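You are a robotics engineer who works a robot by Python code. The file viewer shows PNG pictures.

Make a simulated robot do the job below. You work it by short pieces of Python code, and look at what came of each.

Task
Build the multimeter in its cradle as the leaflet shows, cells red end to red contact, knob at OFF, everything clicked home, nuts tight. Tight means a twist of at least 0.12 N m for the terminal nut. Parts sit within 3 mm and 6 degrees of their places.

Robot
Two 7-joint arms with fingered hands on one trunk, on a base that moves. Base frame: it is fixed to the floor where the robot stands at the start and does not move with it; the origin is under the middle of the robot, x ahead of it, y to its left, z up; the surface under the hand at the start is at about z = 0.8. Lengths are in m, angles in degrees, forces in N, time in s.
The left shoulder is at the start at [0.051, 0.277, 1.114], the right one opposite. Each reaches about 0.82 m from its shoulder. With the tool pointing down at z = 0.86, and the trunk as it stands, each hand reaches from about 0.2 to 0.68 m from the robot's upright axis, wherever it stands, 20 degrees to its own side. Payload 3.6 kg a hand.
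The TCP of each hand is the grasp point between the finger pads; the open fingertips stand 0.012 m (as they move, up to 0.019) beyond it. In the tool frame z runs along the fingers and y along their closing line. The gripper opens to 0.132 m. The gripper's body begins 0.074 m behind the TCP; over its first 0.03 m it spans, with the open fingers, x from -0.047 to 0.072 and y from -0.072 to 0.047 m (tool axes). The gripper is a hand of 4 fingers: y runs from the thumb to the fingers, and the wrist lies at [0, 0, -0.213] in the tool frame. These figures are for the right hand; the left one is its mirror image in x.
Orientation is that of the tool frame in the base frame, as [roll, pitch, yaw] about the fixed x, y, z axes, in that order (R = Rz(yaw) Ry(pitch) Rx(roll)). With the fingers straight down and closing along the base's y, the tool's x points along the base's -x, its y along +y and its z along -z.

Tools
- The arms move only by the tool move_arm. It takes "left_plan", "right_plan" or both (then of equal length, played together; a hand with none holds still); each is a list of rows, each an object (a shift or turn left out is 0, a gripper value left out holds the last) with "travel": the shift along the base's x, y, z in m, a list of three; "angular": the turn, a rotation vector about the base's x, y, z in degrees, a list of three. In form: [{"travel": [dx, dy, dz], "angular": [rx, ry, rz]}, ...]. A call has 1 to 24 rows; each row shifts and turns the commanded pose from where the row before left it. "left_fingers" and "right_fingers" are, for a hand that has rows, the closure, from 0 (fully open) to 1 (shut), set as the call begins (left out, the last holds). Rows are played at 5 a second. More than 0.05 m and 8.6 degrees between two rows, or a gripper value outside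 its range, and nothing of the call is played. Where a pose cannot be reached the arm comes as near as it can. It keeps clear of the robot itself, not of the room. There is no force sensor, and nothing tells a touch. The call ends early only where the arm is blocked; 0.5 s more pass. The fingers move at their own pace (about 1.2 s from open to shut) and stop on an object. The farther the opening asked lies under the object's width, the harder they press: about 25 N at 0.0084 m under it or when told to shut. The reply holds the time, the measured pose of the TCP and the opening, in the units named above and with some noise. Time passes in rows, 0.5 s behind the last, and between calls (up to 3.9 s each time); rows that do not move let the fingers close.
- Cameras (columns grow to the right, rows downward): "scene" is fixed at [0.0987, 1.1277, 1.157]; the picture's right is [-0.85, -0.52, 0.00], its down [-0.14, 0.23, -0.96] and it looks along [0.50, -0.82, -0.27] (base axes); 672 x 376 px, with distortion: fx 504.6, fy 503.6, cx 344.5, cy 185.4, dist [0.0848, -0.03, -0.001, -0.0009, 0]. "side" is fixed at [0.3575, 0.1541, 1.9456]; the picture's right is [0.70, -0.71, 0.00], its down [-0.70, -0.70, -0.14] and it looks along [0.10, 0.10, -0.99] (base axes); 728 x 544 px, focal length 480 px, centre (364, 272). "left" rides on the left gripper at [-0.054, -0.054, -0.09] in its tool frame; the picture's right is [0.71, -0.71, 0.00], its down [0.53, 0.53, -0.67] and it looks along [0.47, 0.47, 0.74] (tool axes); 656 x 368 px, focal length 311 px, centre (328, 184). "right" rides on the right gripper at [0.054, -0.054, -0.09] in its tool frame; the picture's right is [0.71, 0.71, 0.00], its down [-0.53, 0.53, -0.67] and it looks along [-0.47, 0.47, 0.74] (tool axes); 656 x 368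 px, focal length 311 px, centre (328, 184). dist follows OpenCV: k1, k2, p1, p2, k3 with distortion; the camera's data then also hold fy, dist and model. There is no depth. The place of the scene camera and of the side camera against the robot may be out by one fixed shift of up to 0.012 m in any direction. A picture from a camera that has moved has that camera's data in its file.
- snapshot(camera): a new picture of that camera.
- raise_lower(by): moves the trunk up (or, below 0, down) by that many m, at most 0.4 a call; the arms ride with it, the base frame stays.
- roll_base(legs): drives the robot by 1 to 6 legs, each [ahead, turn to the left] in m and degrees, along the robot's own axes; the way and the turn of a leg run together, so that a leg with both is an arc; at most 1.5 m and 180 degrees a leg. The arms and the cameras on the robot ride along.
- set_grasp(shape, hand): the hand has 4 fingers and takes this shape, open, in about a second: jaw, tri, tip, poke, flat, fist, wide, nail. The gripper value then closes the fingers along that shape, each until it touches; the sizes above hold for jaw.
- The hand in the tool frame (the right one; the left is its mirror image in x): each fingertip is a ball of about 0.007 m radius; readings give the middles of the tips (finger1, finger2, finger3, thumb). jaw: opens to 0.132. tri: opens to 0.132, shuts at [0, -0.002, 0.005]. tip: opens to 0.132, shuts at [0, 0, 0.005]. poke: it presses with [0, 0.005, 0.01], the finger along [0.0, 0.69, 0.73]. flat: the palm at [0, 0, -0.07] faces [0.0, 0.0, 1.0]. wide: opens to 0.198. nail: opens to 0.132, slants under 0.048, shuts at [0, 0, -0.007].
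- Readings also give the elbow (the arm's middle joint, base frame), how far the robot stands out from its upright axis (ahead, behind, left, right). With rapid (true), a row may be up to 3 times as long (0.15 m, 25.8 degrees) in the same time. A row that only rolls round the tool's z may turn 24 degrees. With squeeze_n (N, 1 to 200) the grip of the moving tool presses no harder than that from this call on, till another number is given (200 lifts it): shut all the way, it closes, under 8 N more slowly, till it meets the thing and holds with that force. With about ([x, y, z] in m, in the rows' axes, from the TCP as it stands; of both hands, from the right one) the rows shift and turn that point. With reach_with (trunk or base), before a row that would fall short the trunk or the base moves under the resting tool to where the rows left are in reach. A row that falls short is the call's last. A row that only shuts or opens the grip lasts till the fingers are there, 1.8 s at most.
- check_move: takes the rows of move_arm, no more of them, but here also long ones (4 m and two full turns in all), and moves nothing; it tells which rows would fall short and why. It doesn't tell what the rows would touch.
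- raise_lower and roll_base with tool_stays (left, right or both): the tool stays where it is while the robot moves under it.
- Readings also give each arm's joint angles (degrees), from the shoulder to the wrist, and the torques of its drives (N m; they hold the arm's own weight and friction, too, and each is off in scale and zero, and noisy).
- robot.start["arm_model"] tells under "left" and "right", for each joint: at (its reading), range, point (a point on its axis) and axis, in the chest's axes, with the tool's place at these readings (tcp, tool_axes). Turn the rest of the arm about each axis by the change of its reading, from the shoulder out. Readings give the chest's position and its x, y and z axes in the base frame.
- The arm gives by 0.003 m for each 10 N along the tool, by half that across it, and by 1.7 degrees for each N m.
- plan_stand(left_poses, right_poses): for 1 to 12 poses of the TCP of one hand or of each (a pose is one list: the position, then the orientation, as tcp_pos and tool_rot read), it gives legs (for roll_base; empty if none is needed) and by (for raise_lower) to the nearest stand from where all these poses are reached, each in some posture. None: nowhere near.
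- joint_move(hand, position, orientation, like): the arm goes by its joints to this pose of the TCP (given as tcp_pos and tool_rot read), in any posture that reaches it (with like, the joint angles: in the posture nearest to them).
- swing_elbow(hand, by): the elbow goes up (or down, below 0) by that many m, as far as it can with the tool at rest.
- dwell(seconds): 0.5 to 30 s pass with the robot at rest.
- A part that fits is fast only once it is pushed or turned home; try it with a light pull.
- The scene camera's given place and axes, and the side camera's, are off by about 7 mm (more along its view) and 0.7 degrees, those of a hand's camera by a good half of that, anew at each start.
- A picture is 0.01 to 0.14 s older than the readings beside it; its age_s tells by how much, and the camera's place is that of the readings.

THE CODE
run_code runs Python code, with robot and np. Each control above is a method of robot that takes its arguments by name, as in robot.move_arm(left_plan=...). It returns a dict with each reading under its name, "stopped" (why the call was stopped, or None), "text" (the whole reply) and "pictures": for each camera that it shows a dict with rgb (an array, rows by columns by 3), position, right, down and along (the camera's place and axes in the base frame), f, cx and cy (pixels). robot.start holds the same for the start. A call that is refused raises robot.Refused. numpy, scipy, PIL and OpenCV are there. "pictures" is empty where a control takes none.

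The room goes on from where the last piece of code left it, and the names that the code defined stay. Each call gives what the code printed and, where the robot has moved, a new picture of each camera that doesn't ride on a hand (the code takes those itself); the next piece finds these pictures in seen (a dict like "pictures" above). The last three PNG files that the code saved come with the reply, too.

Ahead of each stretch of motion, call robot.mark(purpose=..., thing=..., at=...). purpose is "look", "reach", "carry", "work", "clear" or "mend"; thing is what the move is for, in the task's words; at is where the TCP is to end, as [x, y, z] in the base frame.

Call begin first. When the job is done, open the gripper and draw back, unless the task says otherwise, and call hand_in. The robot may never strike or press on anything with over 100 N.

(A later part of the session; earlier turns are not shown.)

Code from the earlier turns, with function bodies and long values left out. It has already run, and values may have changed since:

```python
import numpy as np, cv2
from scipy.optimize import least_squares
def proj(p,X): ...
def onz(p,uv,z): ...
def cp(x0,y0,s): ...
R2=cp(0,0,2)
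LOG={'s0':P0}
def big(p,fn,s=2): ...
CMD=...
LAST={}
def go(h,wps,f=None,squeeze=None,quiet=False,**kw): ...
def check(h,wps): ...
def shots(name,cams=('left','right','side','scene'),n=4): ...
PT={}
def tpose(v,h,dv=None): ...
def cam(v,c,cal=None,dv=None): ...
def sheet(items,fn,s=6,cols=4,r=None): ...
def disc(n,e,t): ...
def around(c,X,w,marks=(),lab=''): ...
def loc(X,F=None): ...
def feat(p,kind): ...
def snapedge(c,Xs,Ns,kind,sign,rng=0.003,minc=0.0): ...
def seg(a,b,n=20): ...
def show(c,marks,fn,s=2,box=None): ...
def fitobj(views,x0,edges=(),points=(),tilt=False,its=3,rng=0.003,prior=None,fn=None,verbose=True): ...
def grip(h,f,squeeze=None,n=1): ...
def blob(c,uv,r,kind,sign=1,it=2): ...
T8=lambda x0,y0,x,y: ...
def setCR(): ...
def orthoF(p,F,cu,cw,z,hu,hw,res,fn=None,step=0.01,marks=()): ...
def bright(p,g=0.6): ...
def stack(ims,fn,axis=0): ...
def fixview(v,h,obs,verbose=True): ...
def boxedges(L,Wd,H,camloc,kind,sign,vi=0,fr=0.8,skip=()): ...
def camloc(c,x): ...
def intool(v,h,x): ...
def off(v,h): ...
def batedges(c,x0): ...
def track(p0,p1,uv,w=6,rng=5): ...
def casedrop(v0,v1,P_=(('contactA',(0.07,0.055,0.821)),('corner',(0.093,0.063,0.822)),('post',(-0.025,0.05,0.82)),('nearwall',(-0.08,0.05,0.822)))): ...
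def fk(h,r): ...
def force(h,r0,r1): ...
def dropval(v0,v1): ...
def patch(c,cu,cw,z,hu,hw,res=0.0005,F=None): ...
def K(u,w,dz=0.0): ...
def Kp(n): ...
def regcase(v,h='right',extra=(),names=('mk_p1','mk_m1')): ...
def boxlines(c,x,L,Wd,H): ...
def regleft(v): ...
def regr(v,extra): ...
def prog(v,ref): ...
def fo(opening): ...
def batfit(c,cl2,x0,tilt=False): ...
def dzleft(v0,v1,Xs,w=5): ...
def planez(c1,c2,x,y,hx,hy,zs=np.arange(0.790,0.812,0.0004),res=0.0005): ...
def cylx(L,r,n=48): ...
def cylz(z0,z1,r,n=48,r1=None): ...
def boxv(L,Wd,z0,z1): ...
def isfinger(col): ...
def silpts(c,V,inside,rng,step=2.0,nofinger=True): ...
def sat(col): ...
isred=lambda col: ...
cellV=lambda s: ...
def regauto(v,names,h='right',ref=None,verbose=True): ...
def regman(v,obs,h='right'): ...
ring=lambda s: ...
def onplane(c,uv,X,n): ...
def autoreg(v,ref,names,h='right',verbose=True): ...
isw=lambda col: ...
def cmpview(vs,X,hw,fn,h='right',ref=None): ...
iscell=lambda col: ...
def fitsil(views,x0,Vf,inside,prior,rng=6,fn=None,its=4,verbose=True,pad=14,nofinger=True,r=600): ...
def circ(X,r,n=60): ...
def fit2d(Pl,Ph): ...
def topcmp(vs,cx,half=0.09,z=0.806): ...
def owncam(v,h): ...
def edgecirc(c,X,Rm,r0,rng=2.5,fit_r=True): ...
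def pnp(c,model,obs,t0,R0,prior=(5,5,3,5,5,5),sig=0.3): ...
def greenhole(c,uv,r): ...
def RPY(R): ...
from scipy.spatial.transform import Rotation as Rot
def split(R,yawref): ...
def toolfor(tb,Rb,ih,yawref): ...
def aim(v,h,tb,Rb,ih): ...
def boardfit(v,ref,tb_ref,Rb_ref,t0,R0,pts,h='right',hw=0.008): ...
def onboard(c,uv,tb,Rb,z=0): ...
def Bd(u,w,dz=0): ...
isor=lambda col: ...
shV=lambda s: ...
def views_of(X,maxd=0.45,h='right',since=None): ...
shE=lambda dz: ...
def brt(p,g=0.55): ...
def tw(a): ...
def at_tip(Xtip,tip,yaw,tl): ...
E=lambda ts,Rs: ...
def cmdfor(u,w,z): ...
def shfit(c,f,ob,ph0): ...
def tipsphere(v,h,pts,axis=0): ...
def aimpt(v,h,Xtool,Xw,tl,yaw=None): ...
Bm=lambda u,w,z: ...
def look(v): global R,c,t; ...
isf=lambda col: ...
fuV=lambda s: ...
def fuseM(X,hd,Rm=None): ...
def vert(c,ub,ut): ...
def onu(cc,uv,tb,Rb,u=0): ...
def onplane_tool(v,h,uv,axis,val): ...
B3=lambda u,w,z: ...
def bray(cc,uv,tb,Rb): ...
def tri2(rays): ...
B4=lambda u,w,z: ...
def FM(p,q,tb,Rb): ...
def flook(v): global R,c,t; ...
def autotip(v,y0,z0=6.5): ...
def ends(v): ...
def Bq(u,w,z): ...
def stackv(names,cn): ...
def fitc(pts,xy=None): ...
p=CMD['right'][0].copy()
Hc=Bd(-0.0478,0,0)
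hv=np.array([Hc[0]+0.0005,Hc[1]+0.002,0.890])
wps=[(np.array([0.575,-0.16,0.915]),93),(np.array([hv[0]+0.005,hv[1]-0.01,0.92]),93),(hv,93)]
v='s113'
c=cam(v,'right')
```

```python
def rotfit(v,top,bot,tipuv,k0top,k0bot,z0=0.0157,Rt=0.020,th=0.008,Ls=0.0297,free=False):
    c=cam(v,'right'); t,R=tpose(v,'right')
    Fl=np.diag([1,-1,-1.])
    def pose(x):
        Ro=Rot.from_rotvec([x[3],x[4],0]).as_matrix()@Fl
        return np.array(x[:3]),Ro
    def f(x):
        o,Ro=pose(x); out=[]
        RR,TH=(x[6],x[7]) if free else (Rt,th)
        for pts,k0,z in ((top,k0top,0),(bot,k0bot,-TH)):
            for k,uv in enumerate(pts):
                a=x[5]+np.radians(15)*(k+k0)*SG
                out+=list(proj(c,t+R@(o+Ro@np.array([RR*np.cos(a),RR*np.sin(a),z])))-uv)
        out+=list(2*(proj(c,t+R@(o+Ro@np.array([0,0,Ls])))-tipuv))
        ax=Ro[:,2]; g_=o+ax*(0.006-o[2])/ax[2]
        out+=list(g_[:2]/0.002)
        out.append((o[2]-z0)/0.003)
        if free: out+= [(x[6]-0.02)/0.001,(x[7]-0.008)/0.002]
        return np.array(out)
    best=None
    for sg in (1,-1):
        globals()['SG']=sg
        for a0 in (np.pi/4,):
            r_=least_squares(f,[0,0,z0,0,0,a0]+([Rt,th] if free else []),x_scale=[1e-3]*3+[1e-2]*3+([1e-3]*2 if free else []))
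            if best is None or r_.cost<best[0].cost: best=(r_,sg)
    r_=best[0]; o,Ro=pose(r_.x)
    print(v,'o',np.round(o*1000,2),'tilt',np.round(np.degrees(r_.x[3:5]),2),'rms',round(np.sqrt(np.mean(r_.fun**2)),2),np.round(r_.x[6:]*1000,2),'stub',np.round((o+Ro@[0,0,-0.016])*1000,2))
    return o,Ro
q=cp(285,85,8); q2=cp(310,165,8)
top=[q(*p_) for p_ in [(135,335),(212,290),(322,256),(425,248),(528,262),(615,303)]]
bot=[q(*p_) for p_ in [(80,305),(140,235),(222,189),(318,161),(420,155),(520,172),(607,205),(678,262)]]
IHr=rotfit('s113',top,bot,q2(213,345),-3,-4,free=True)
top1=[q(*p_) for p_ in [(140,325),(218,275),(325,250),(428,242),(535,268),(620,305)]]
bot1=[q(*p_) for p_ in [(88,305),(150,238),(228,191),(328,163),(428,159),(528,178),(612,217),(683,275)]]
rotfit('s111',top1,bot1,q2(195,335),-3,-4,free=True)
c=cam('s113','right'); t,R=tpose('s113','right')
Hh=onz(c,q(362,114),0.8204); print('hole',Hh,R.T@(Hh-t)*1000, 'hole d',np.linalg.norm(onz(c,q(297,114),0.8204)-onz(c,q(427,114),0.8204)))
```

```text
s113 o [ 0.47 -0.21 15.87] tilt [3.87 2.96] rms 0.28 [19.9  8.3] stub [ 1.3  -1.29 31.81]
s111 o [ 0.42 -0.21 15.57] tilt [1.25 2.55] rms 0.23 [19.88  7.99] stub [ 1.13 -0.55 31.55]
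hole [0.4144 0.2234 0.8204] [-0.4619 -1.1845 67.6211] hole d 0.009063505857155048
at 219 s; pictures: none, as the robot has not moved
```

```python
v='s113'; c=cam(v,'right')
for nm,uv in {'padA':(666,105),'padB':(700,113),'padC':(731,131),'padD':(750,159),'padE':(757,190),'padF':(567,213),'padG':(568,182)}.items():
    PT[nm]=onz(c,R2(*uv),0.8204); print(nm,np.round((PT[nm]-Hh)*1000,1),round(np.linalg.norm(PT[nm]-Hh)*1000,1))
PT['hole']=Hh
stub=np.array([0.001,-0.0009,0.0318])
t,R=tpose(v,'right')
d=Hh+[0,0,0.003]-(t+R@stub); print(d)
p=CMD['right'][0]+d
go('right',[(p,93)],n=4)
shots('s114',('right','scene'))
big(cam('s114','right'),'a.png',2)
sheet([around(cam('s114','scene'),Hh+[0,0,0.01],30)],'b.png',s=12,cols=1)
```

```text
padA [-17.9  18.    0. ] 25.3
padB [-10.6  23.1   0. ] 25.4
padC [-1.7 26.1  0. ] 26.2
padD [ 7.7 25.3  0. ] 26.4
padE [16.1 21.5  0. ] 26.9
padF [-14.3 -22.6   0. ] 26.8
padG [-20.4 -15.5   0. ] 25.7
[-0.0002 -0.0016 -0.0328]
t 220.7 right cmd [0.4148 0.2228 0.8572] 93.0 read-cmd mm [ 1.  -2.4 -0.8] rot [-180.0, 0.1, 92.8] open 0.0036 q [73.3, 29.8, -76.5, 113.6, 74.8, -88.4, 110.5]
at 221 s; pictures: scene, side, a.png, b.png
```

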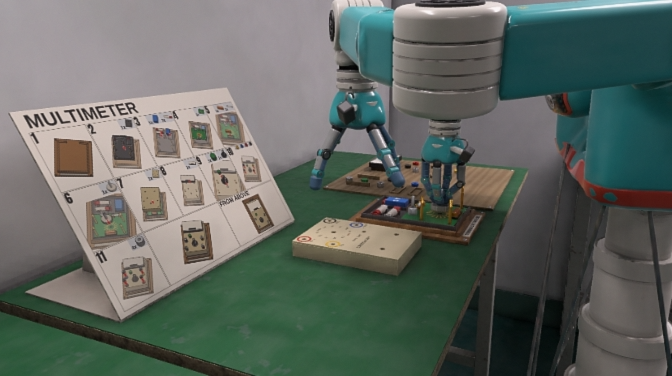

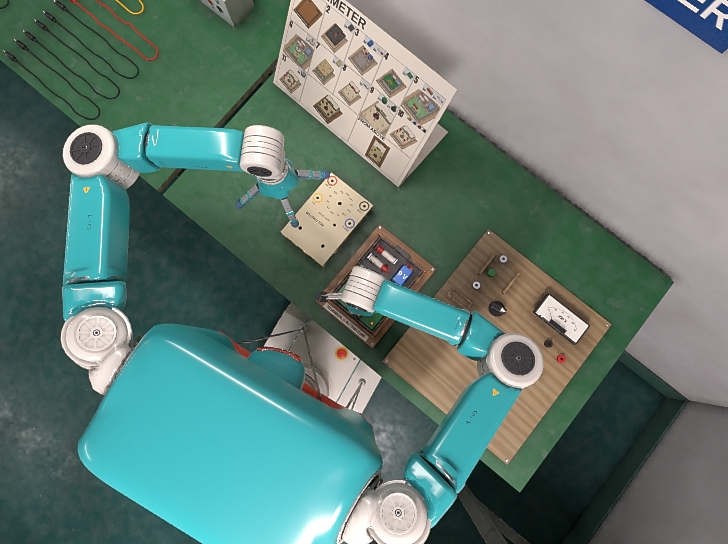

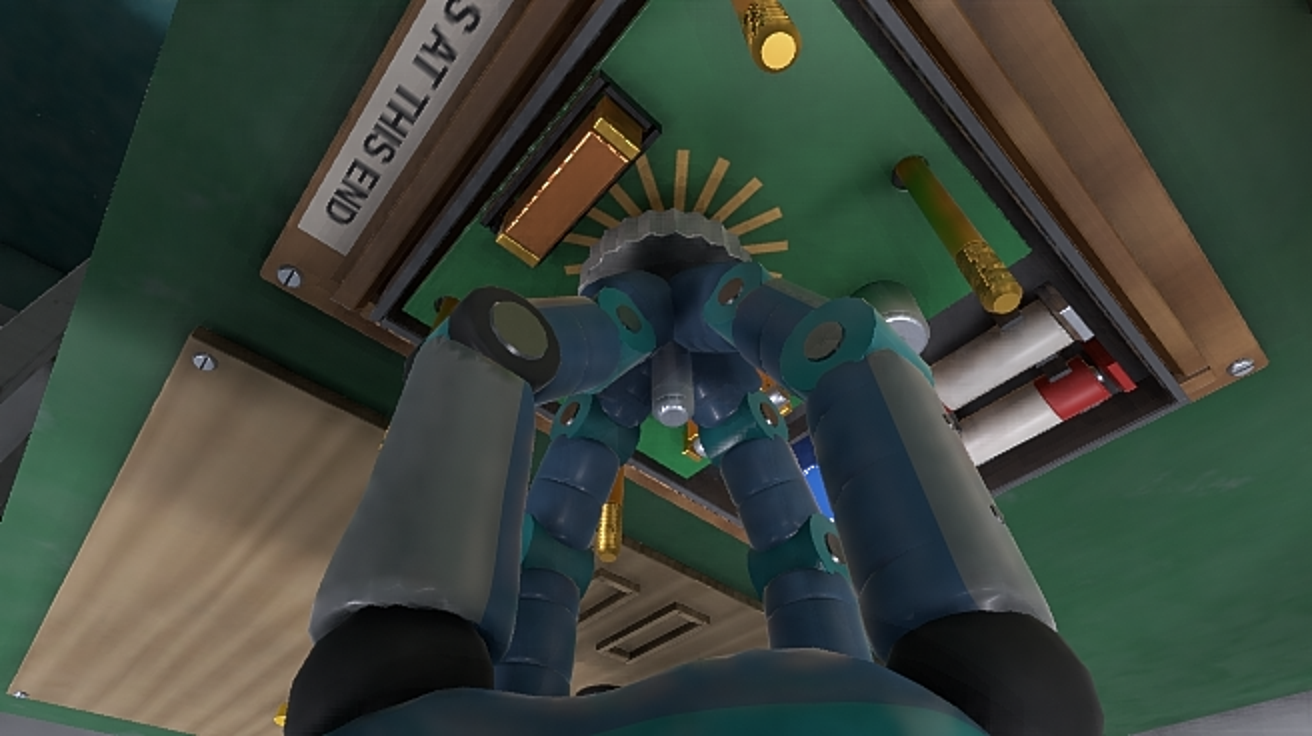

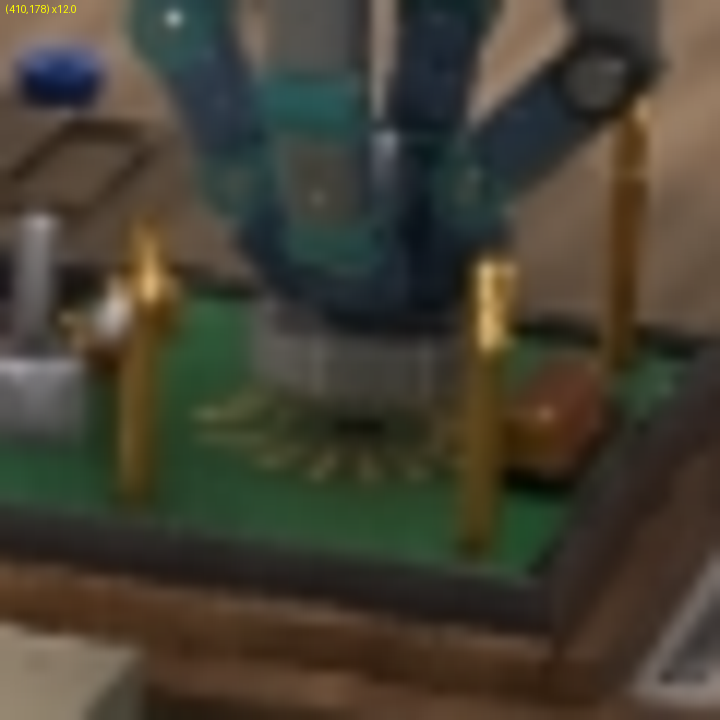

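```python
c3=cam('s113','right')
Hh=onz(c3,q(362,126),0.8204); PT['hole']=Hh; print(Hh)
v='s114'
regman(v,{'cr_nr':(289,277),'cr_fl':(1241,368),'tray_nl':(204,362),'padA':(683,150),'padB':(724,159),'padC':(758,180),'padD':(780,212),'padE':(788,245)})
c=cam(v,'right'); t,R=tpose(v,'right')
print('off',off(v,'right'))
print('hole in tool',R.T@(Hh-t)*1000)
marks=[proj(c,Hh+0.0265*np.array([np.cos(a),np.sin(a),0])) for a in np.radians(np.arange(0,360,6))]
sheet([(c,(270,60,410,160),marks,v),(c3,(270,40,410,140),[proj(c3,Hh+0.0265*np.array([np.cos(a),np.sin(a),0])) for a in np.radians(np.arange(0,360,6))],'s113')],'a.png',s=6,cols=2)
```

```text
[0.4151 0.2228 0.8204]
view s114 right [-0.53 -0.05 -0.3   0.01  0.05 -0.04] res [-0.4  0.1 -0.1 -0.3  0.  -0.5  0.1  0.3 -0.4  0.4  0.6 -0.   0.3 -0.4 -0.3  0.1]
off [-0.0002 -0.0021 -0.0009]
hole in tool [ 2.1542  0.6176 35.8637]
at 221 s; pictures: a.png
```

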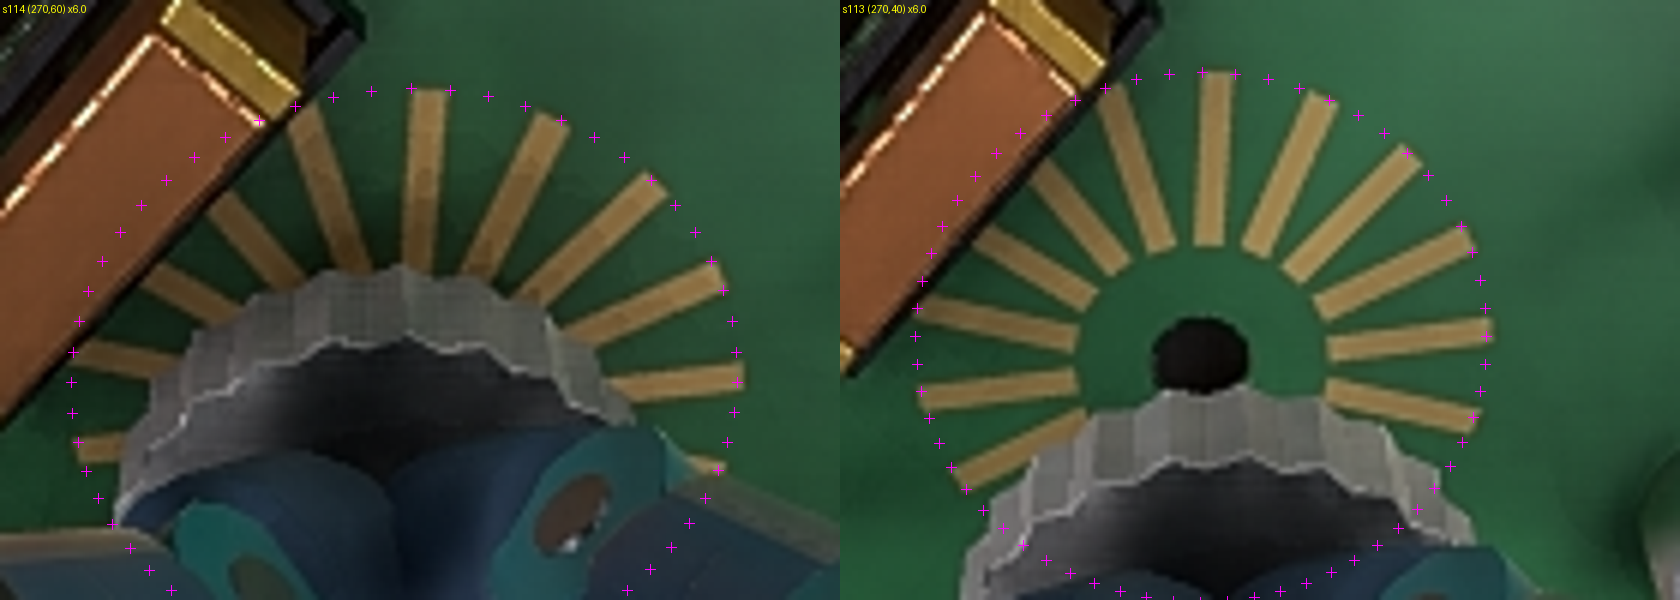

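```python
p=CMD['right'][0]+np.array([0.0016,0.0012,-0.003])
go('right',[(p,93)],n=2)
shots('s115',('right','scene'))
v='s115'
autoreg(v,'s114',['cr_nr','cr_fl','tray_nl','padA','padB','padC','padD','padE'])
c=cam(v,'right'); t,R=tpose(v,'right')
print('off',off(v,'right'))
print('hole in tool',R.T@(Hh-t)*1000)
marks=[proj(c,Hh+0.0268*np.array([np.cos(a),np.sin(a),0])) for a in np.radians(np.arange(0,360,6))]
sheet([(c,(270,60,410,220),marks,v)],'a.png',s=6,cols=2)
```

```text
t 221.6 right cmd [0.4164 0.224  0.8542] 93.0 read-cmd mm [ 0.8 -1.4 -0.3] rot [-180.0, 0.1, 92.8] open 0.0036 q [73.1, 29.5, -76.7, 112.7, 74.4, -88.1, 110.0]
view s115 right [ 0.14 -0.15 -0.75  0.    0.   -0.03] res [-0.1  0.1 -0.2  0.1  0.1 -0.1  0.2 -0.1 -0.   0.  -0.   0.  -0.   0.  -0.   0. ]
['cr_nr', 'cr_fl', 'tray_nl', 'padA', 'padB', 'padC', 'padD', 'padE']
off [ 0.0006 -0.0012 -0.0016]
hole in tool [ 0.1956 -1.9026 32.2319]
at 222 s; pictures: scene, side, a.png
```

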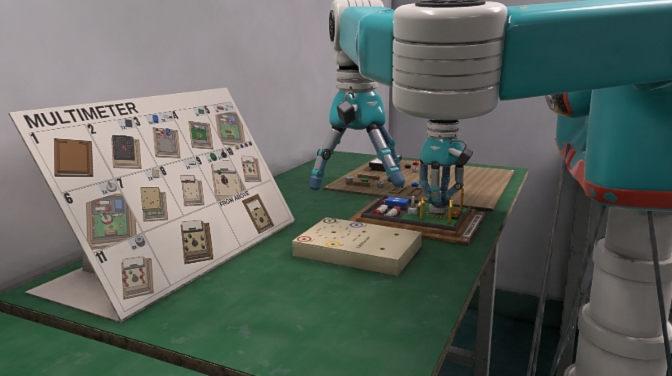

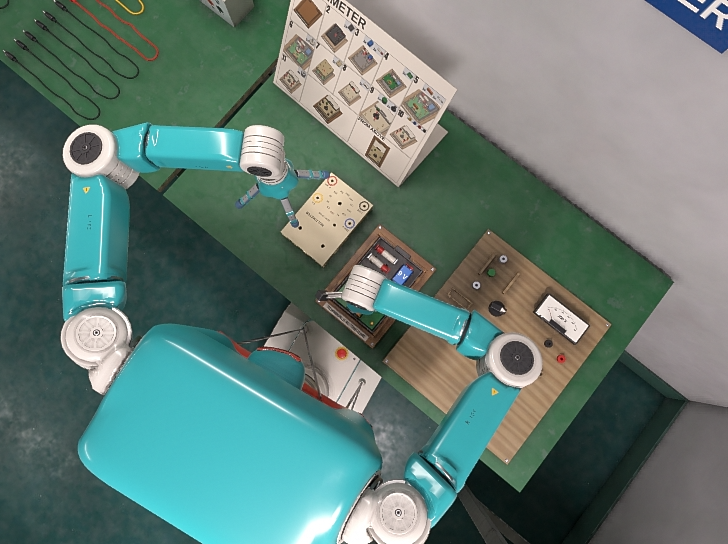

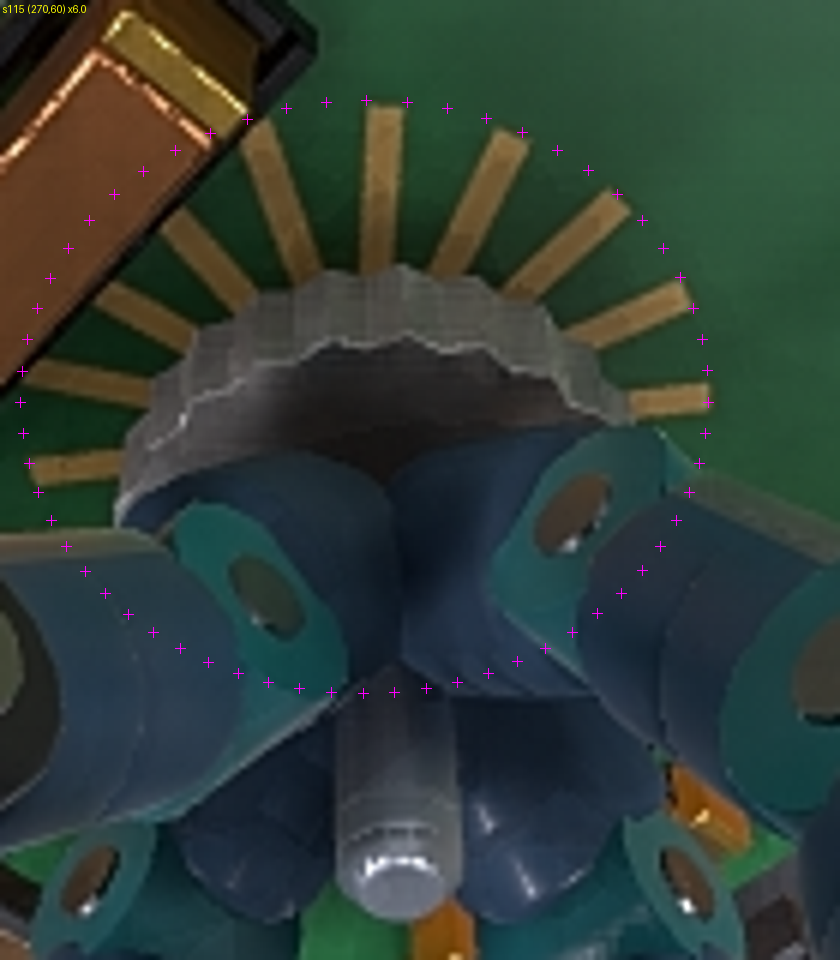

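```python
r0=LAST['r']
p=CMD['right'][0]+np.array([-0.0004,-0.0003,-0.005])
go('right',[(p,93)],n=3)
print('F',force('right',r0,LAST['r']))
def rlook(v,ref):
    shots(v,('right','scene'))
    autoreg(v,ref,['cr_nr','cr_fl','tray_nl'],verbose=False)
    c=cam(v,'right'); t,R=tpose(v,'right')
    print('off',off(v,'right'),'hole in tool',R.T@(Hh-t)*1000)
    marks=[proj(c,Hh+0.0268*np.array([np.cos(a),np.sin(a),0])) for a in np.radians(np.arange(0,360,6))]
    sheet([(cam(ref,'right'),(270,60,410,220),[],ref),(c,(270,60,410,220),marks,v)],'a.png',s=6,cols=2)
rlook('s116','s115')
```

```text
t 222.7 right cmd [0.416  0.2237 0.8492] 93.0 read-cmd mm [-0.6 -2.2 -2.4] rot [179.9, 0.1, 92.8] open 0.0036 q [72.6, 29.4, -77.1, 112.8, 73.7, -87.8, 110.0]
F (np.float64(0.3), array([ 0.1,  0.7, -0.1]), array([-0.01,  0.15, -0.2 ,  0.06,  0.07, -0.09,  0.03]), array([ 0.3 ,  0.01,  0.29,  0.08, -0.  , -0.  ,  0.  ]))
off [-0.0001 -0.002  -0.0011] hole in tool [ 1.1525 -0.7408 27.6418]
at 223 s; pictures: scene, side, a.png
```

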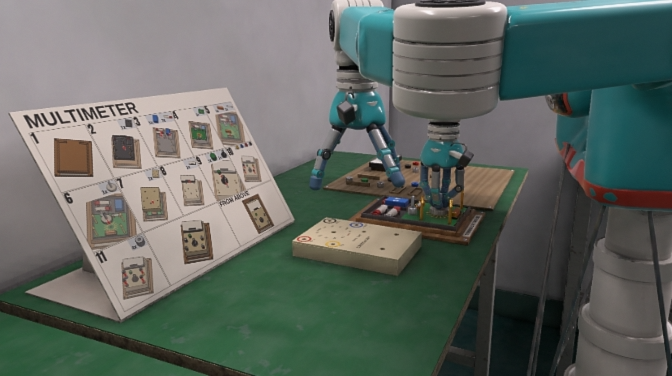

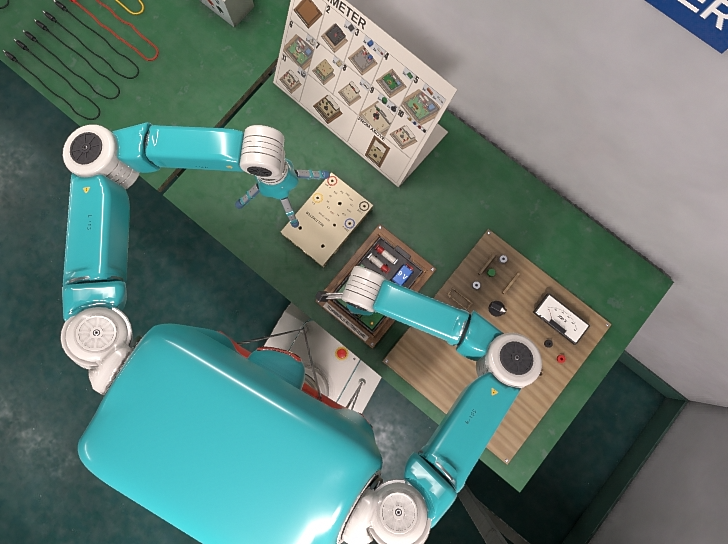

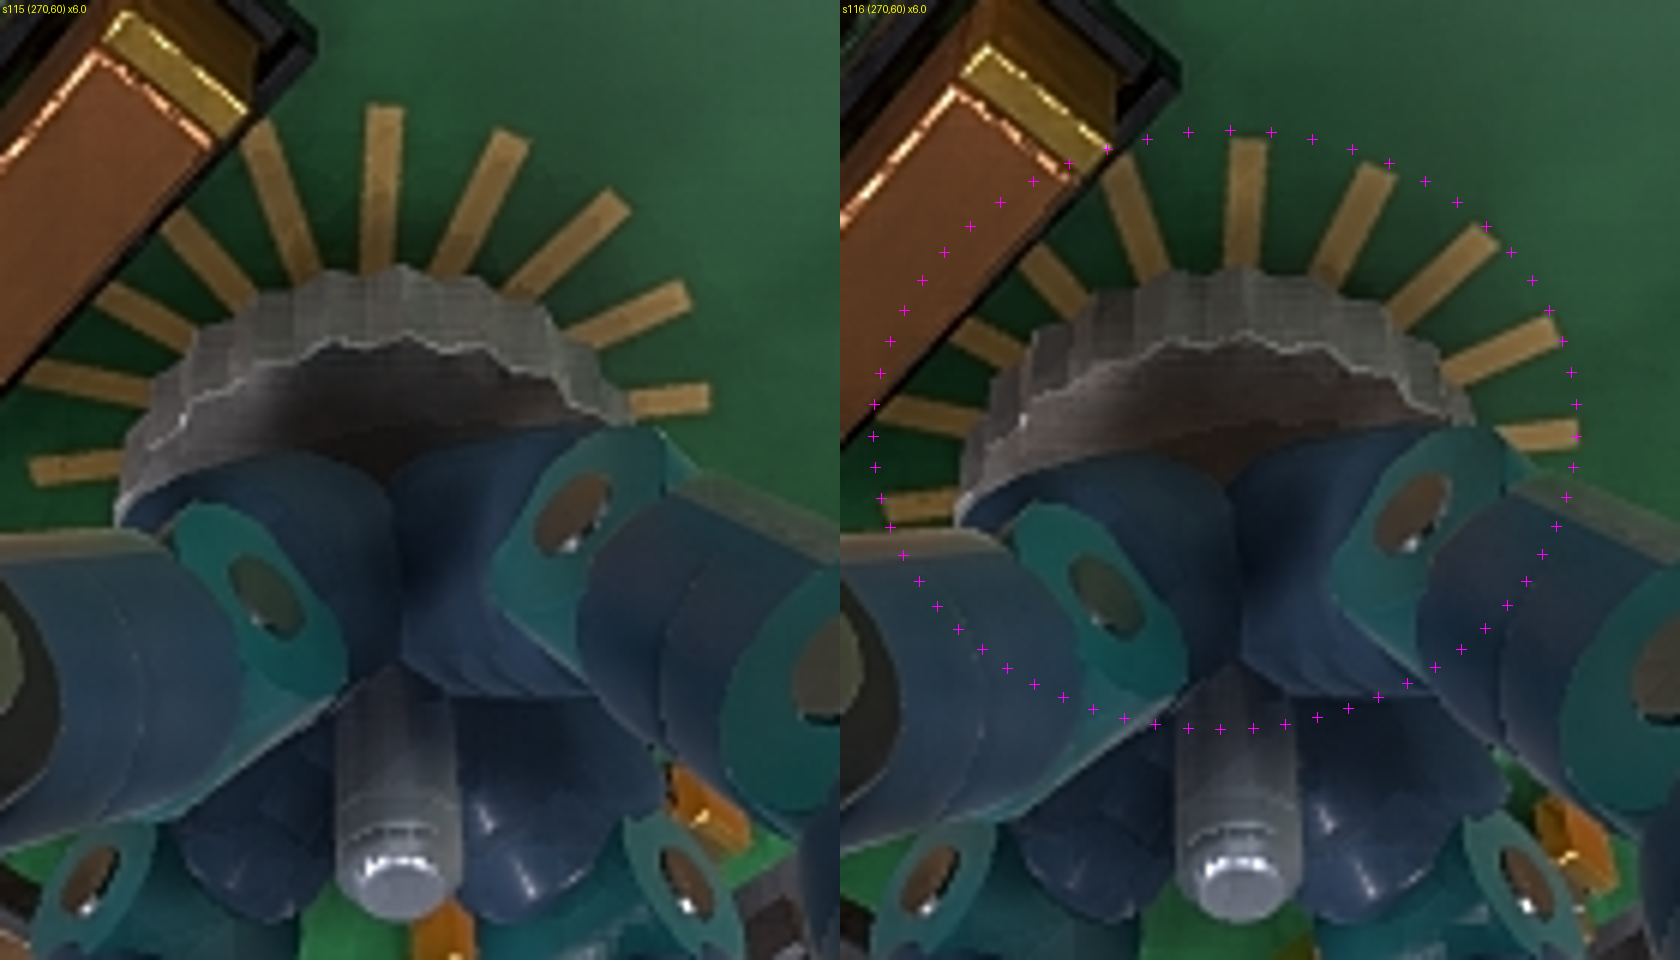

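```python
r0=LAST['r']
p=CMD['right'][0]+np.array([0,0,-0.0045])
go('right',[(p,93)],n=3)
print('F',force('right',r0,LAST['r'])[:2])
rlook('s117','s116')
```

```text
t 223.8 right cmd [0.416  0.2237 0.8447] 93.0 read-cmd mm [-0.   0.5  1.1] rot [179.9, 0.1, 92.8] open 0.0036 q [72.4, 29.1, -77.4, 112.3, 73.3, -87.6, 110.0]
F (np.float64(2.4), array([-0.5, -1. ,  3.2]))
off [-0.0003 -0.0005  0.0003] hole in tool [-0.2709 -0.6618 24.6229]
at 224 s; pictures: scene, side, a.png
```

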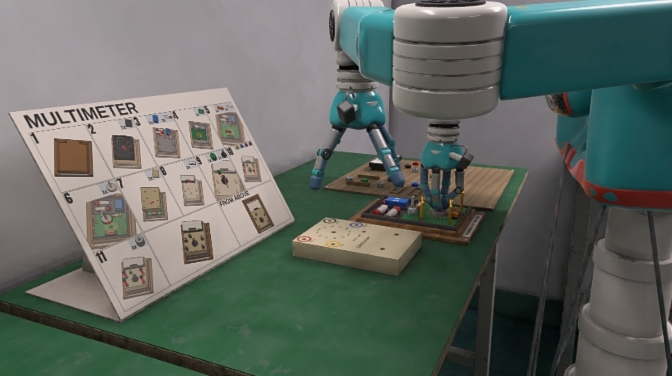

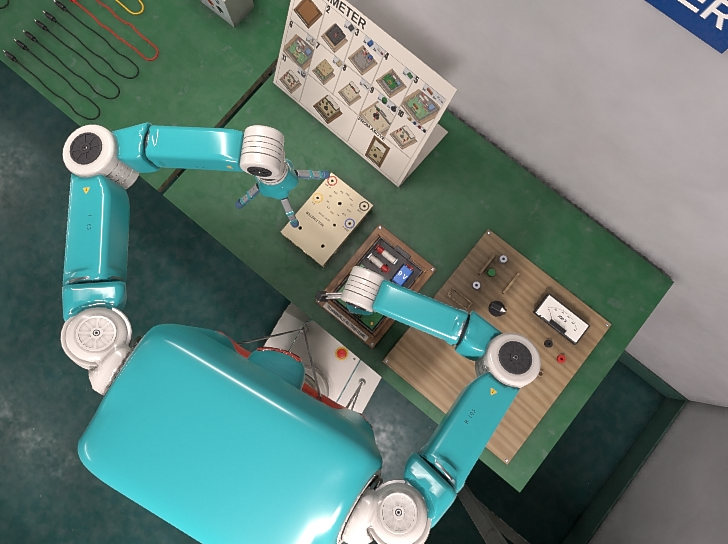

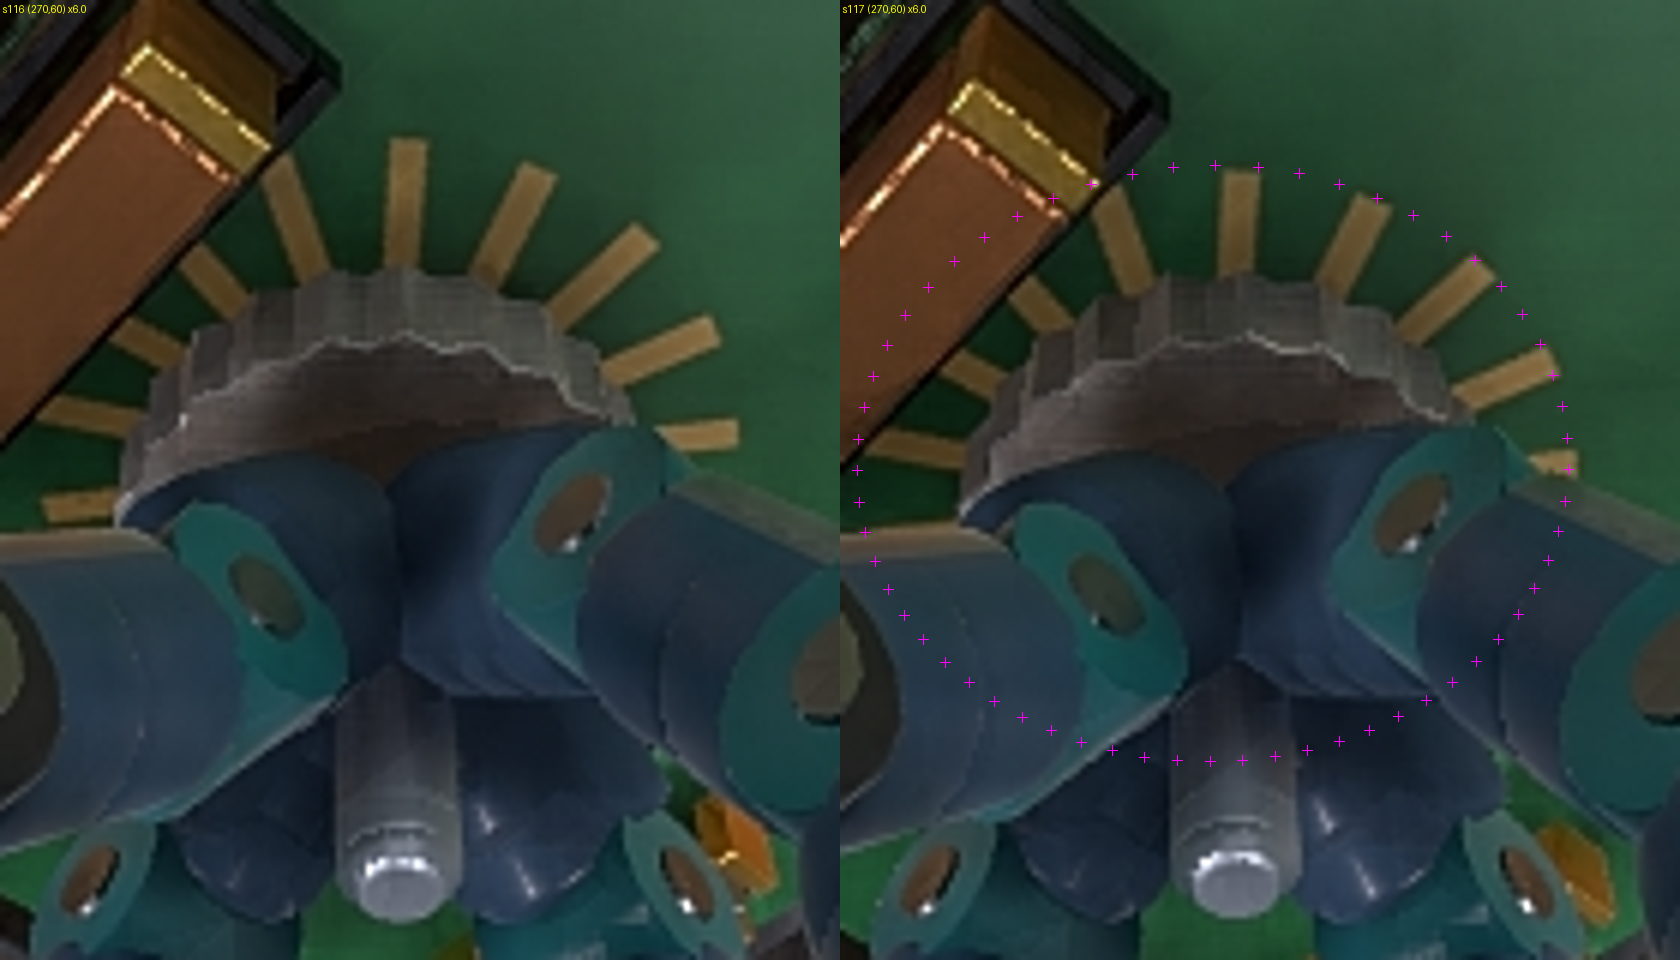

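```python
r0=LAST['r']
p=CMD['right'][0]+np.array([0,-0.0005,-0.0045])
robot.mark(purpose='work',thing='rotor (press home)',at=p.tolist())
go('right',[(p,93)],n=3)
print('F',force('right',r0,LAST['r'])[:2])
rlook('s118','s117')
```

```text
t 224.9 right cmd [0.416  0.2232 0.8402] 93.0 read-cmd mm [-0.7  0.   4.3] rot [179.9, -0.2, 92.9] open 0.0036 q [72.2, 29.2, -77.4, 112.4, 73.0, -87.4, 109.8]
F (np.float64(12.0), array([-0.7,  2.7, 10.5]))
off [-0.0002 -0.0003  0.0041] hole in tool [-0.1377 -0.7595 23.898 ]
at 225 s; pictures: scene, side, a.png
```

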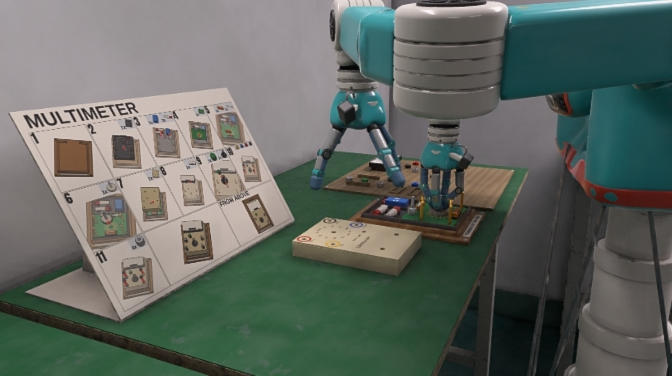

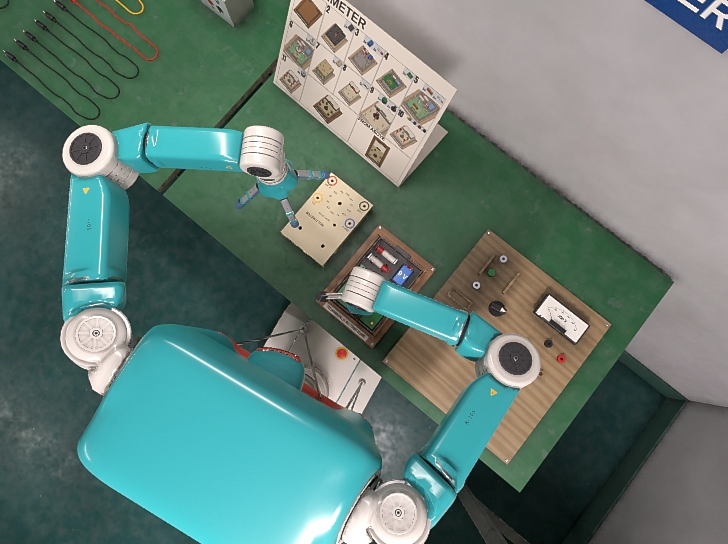

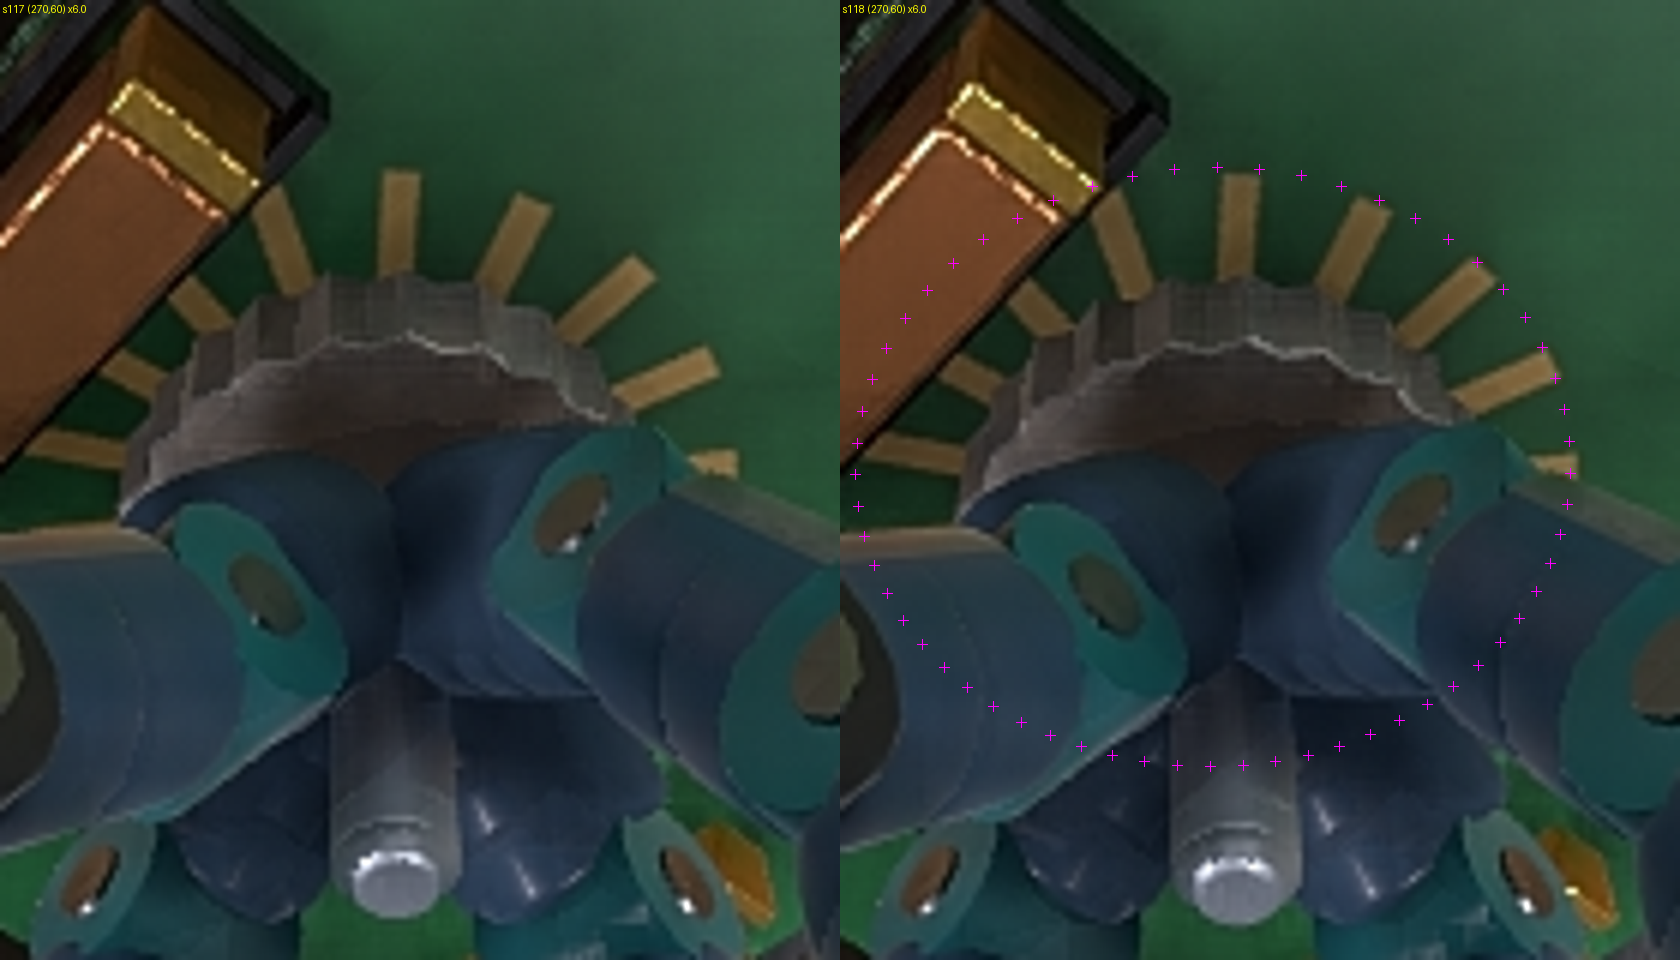

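```python
items=[]
for vn in ['s5','s6','s7','s8','s9','s10']:
    if 'left' in LOG[vn]:
        r_=LOG[vn].get('r')
        if r_: print(vn,r_['left_tcp_pos'],r_['left_tool_rot'],r_['left_opening'],r_['left_shape'],r_['left_fingertips'],r_['left_joint angles'])
        items.append((cam(vn,'left'),(0,0,656,368),[],vn))
sheet(items,'a.png',s=1,cols=2)
shots('s119',('left',))
big(cam('s119','left'),'b.png',2)
```

```text
s5 [0.4451, 0.6348, 0.8356] [-179.8, 0.2, -159.4] 0.1319 tip [[-0.0953, -0.0004, -0.008], [0.0002, 0.0735, 0.0047], [0.0947, -0.0003, -0.0083], [0.0, -0.0732, 0.0053]] [60.0, 63.7, -66.5, 95.1, -98.8, 79.1, -42.0]
s6 [0.4472, 0.6313, 0.8157] [-179.9, 0.2, -159.4] 0.1315 tip [[-0.0953, -0.0004, -0.008], [0.0002, 0.0735, 0.0047], [0.0947, -0.0003, -0.0083], [0.0, -0.0732, 0.0053]] [58.7, 62.1, -67.3, 93.7, -100.5, 77.4, -41.9]
s7 [0.4462, 0.6324, 0.8427] [-179.8, 0.2, -159.4] 0.1277 tip [[-0.0853, 0.0005, 0.0], [0.0004, 0.069, 0.0061], [0.084, -0.0009, 0.0007], [0.0004, -0.0691, 0.0063]] [60.6, 63.7, -66.1, 95.5, -98.5, 79.9, -41.5]
s8 [0.4617, 0.229, 0.8646] [179.9, 0.3, 6.0] 0.1271 tip [[-0.0853, 0.0005, 0.0], [0.0004, 0.069, 0.0061], [0.084, -0.0009, 0.0007], [0.0004, -0.0691, 0.0063]] [73.8, 8.0, -66.2, 85.0, -110.4, 96.3, 166.5]
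s9 [0.4629, 0.2296, 0.8277] [179.8, -0.2, 6.2] 0.1272 tip [[-0.0853, 0.0005, 0.0], [0.0004, 0.069, 0.0061], [0.084, -0.0009, 0.0007], [0.0004, -0.0691, 0.0063]] [70.9, 7.2, -69.4, 82.8, -113.6, 92.6, 165.6]
s10 [0.4637, 0.2297, 0.9023] [179.9, -0.1, 6.3] 0.1312 tip [[-0.0949, 0.0, -0.0078], [-0.0007, 0.0719, 0.0044], [0.096, 0.0004, -0.0089], [-0.0006, -0.0718, 0.0055]] [77.1, 8.8, -63.3, 86.5, -107.4, 99.6, 168.1]
at 225 s; pictures: a.png, b.png
```

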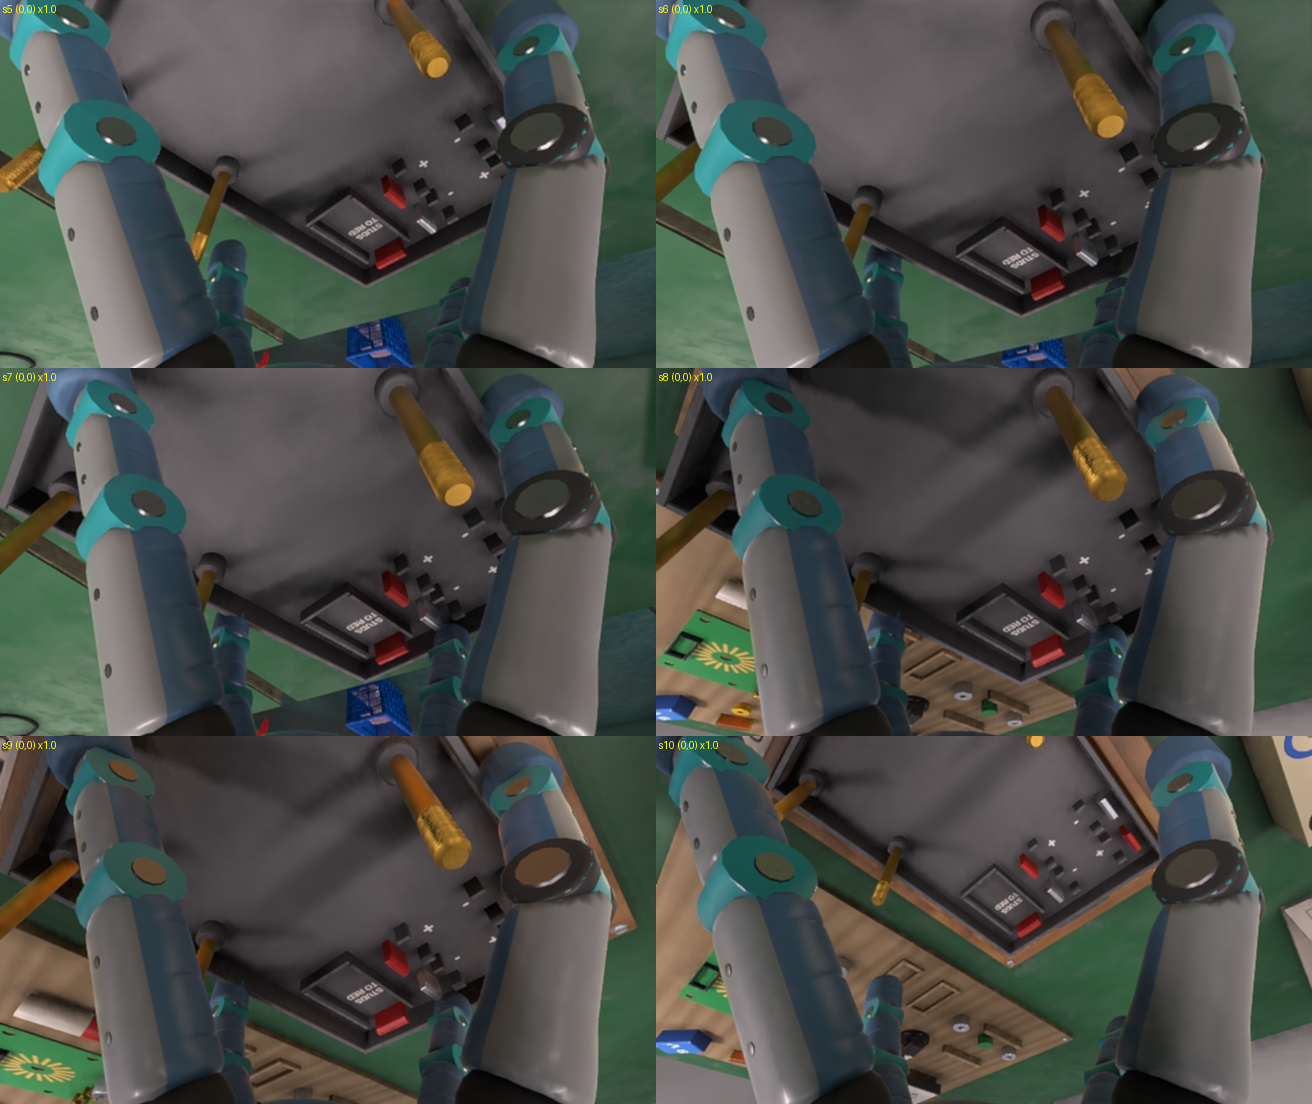

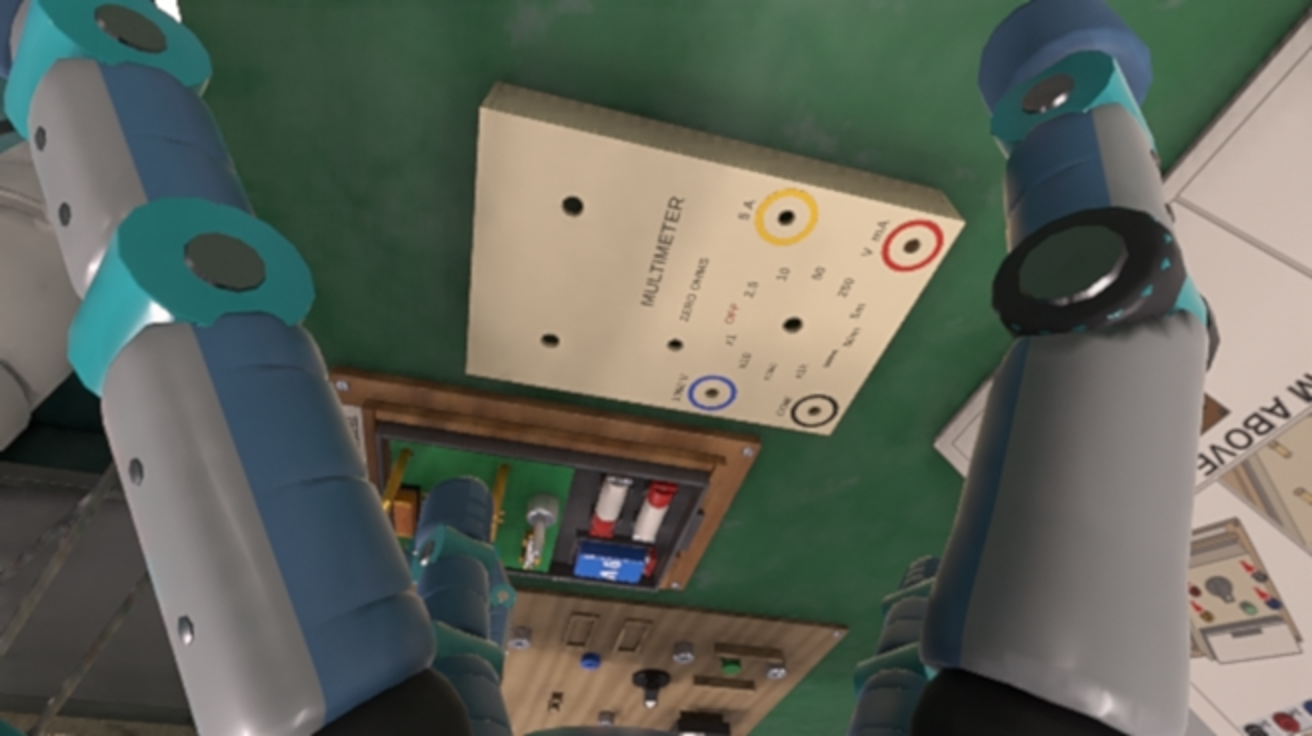

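```python
v='s119'
c=cam(v,'left')
sheet([around(c,PT[n_],14,marks=[proj(c,PT[n_])],lab=n_) for n_ in ['mh_l','mh_r','yel','red','blk','blue','rot','pot','cov_nl','cov_fl','cov_fr','cr_fl']],'a.png',s=10,cols=4)
print(LOG[v].keys(), LAST['r']['left_joint angles'])
```

```text
Traceback (most recent call last):
  File "code205", line 3, in <module>
    sheet([around(c,PT[n_],14,marks=[proj(c,PT[n_])],lab=n_) for n_ in ['mh_l','mh_r','yel','red','blk','blue','rot','pot','cov_nl','cov_fl','cov_fr','cr_fl']],'a.png',s=10,cols=4)
           ~~~~~~^^^^^^^^^^^^^^^^^^^^^^^^^^^^^^^^^^^^^^^^^^^
  File "code18", line 3, in around
    u=proj(c,X); return (c,(int(u[0])-w,int(u[1])-w,int(u[0])+w,int(u[1])+w),[proj(c,m) for m in marks],lab)
                                                                              ~~~~^^^^^
  File "code3", line 12, in proj
    X=np.asarray(X,float); Y=(X-p['position'])@camR(p)
                              ~^~~~~~~~~~~~~~
ValueError: operands could not be broadcast together with shapes (2,) (3,)
at 225 s; pictures: none, as the robot has not moved
```

```python
sheet([around(c,PT[n_],14,marks=[PT[n_]],lab=n_) for n_ in ['mh_l','mh_r','yel','red','blk','blue','rot','pot','cov_nl','cov_fl','cov_fr','cr_fl']],'a.png',s=10,cols=4)
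print(LOG[v].keys(), LAST['r']['left_joint angles'])
```

```text
dict_keys(['left', 'cmd', 'r']) [72.5, 53.7, -58.7, 106.8, -92.2, 97.1, 115.6]
at 225 s; pictures: a.png
```

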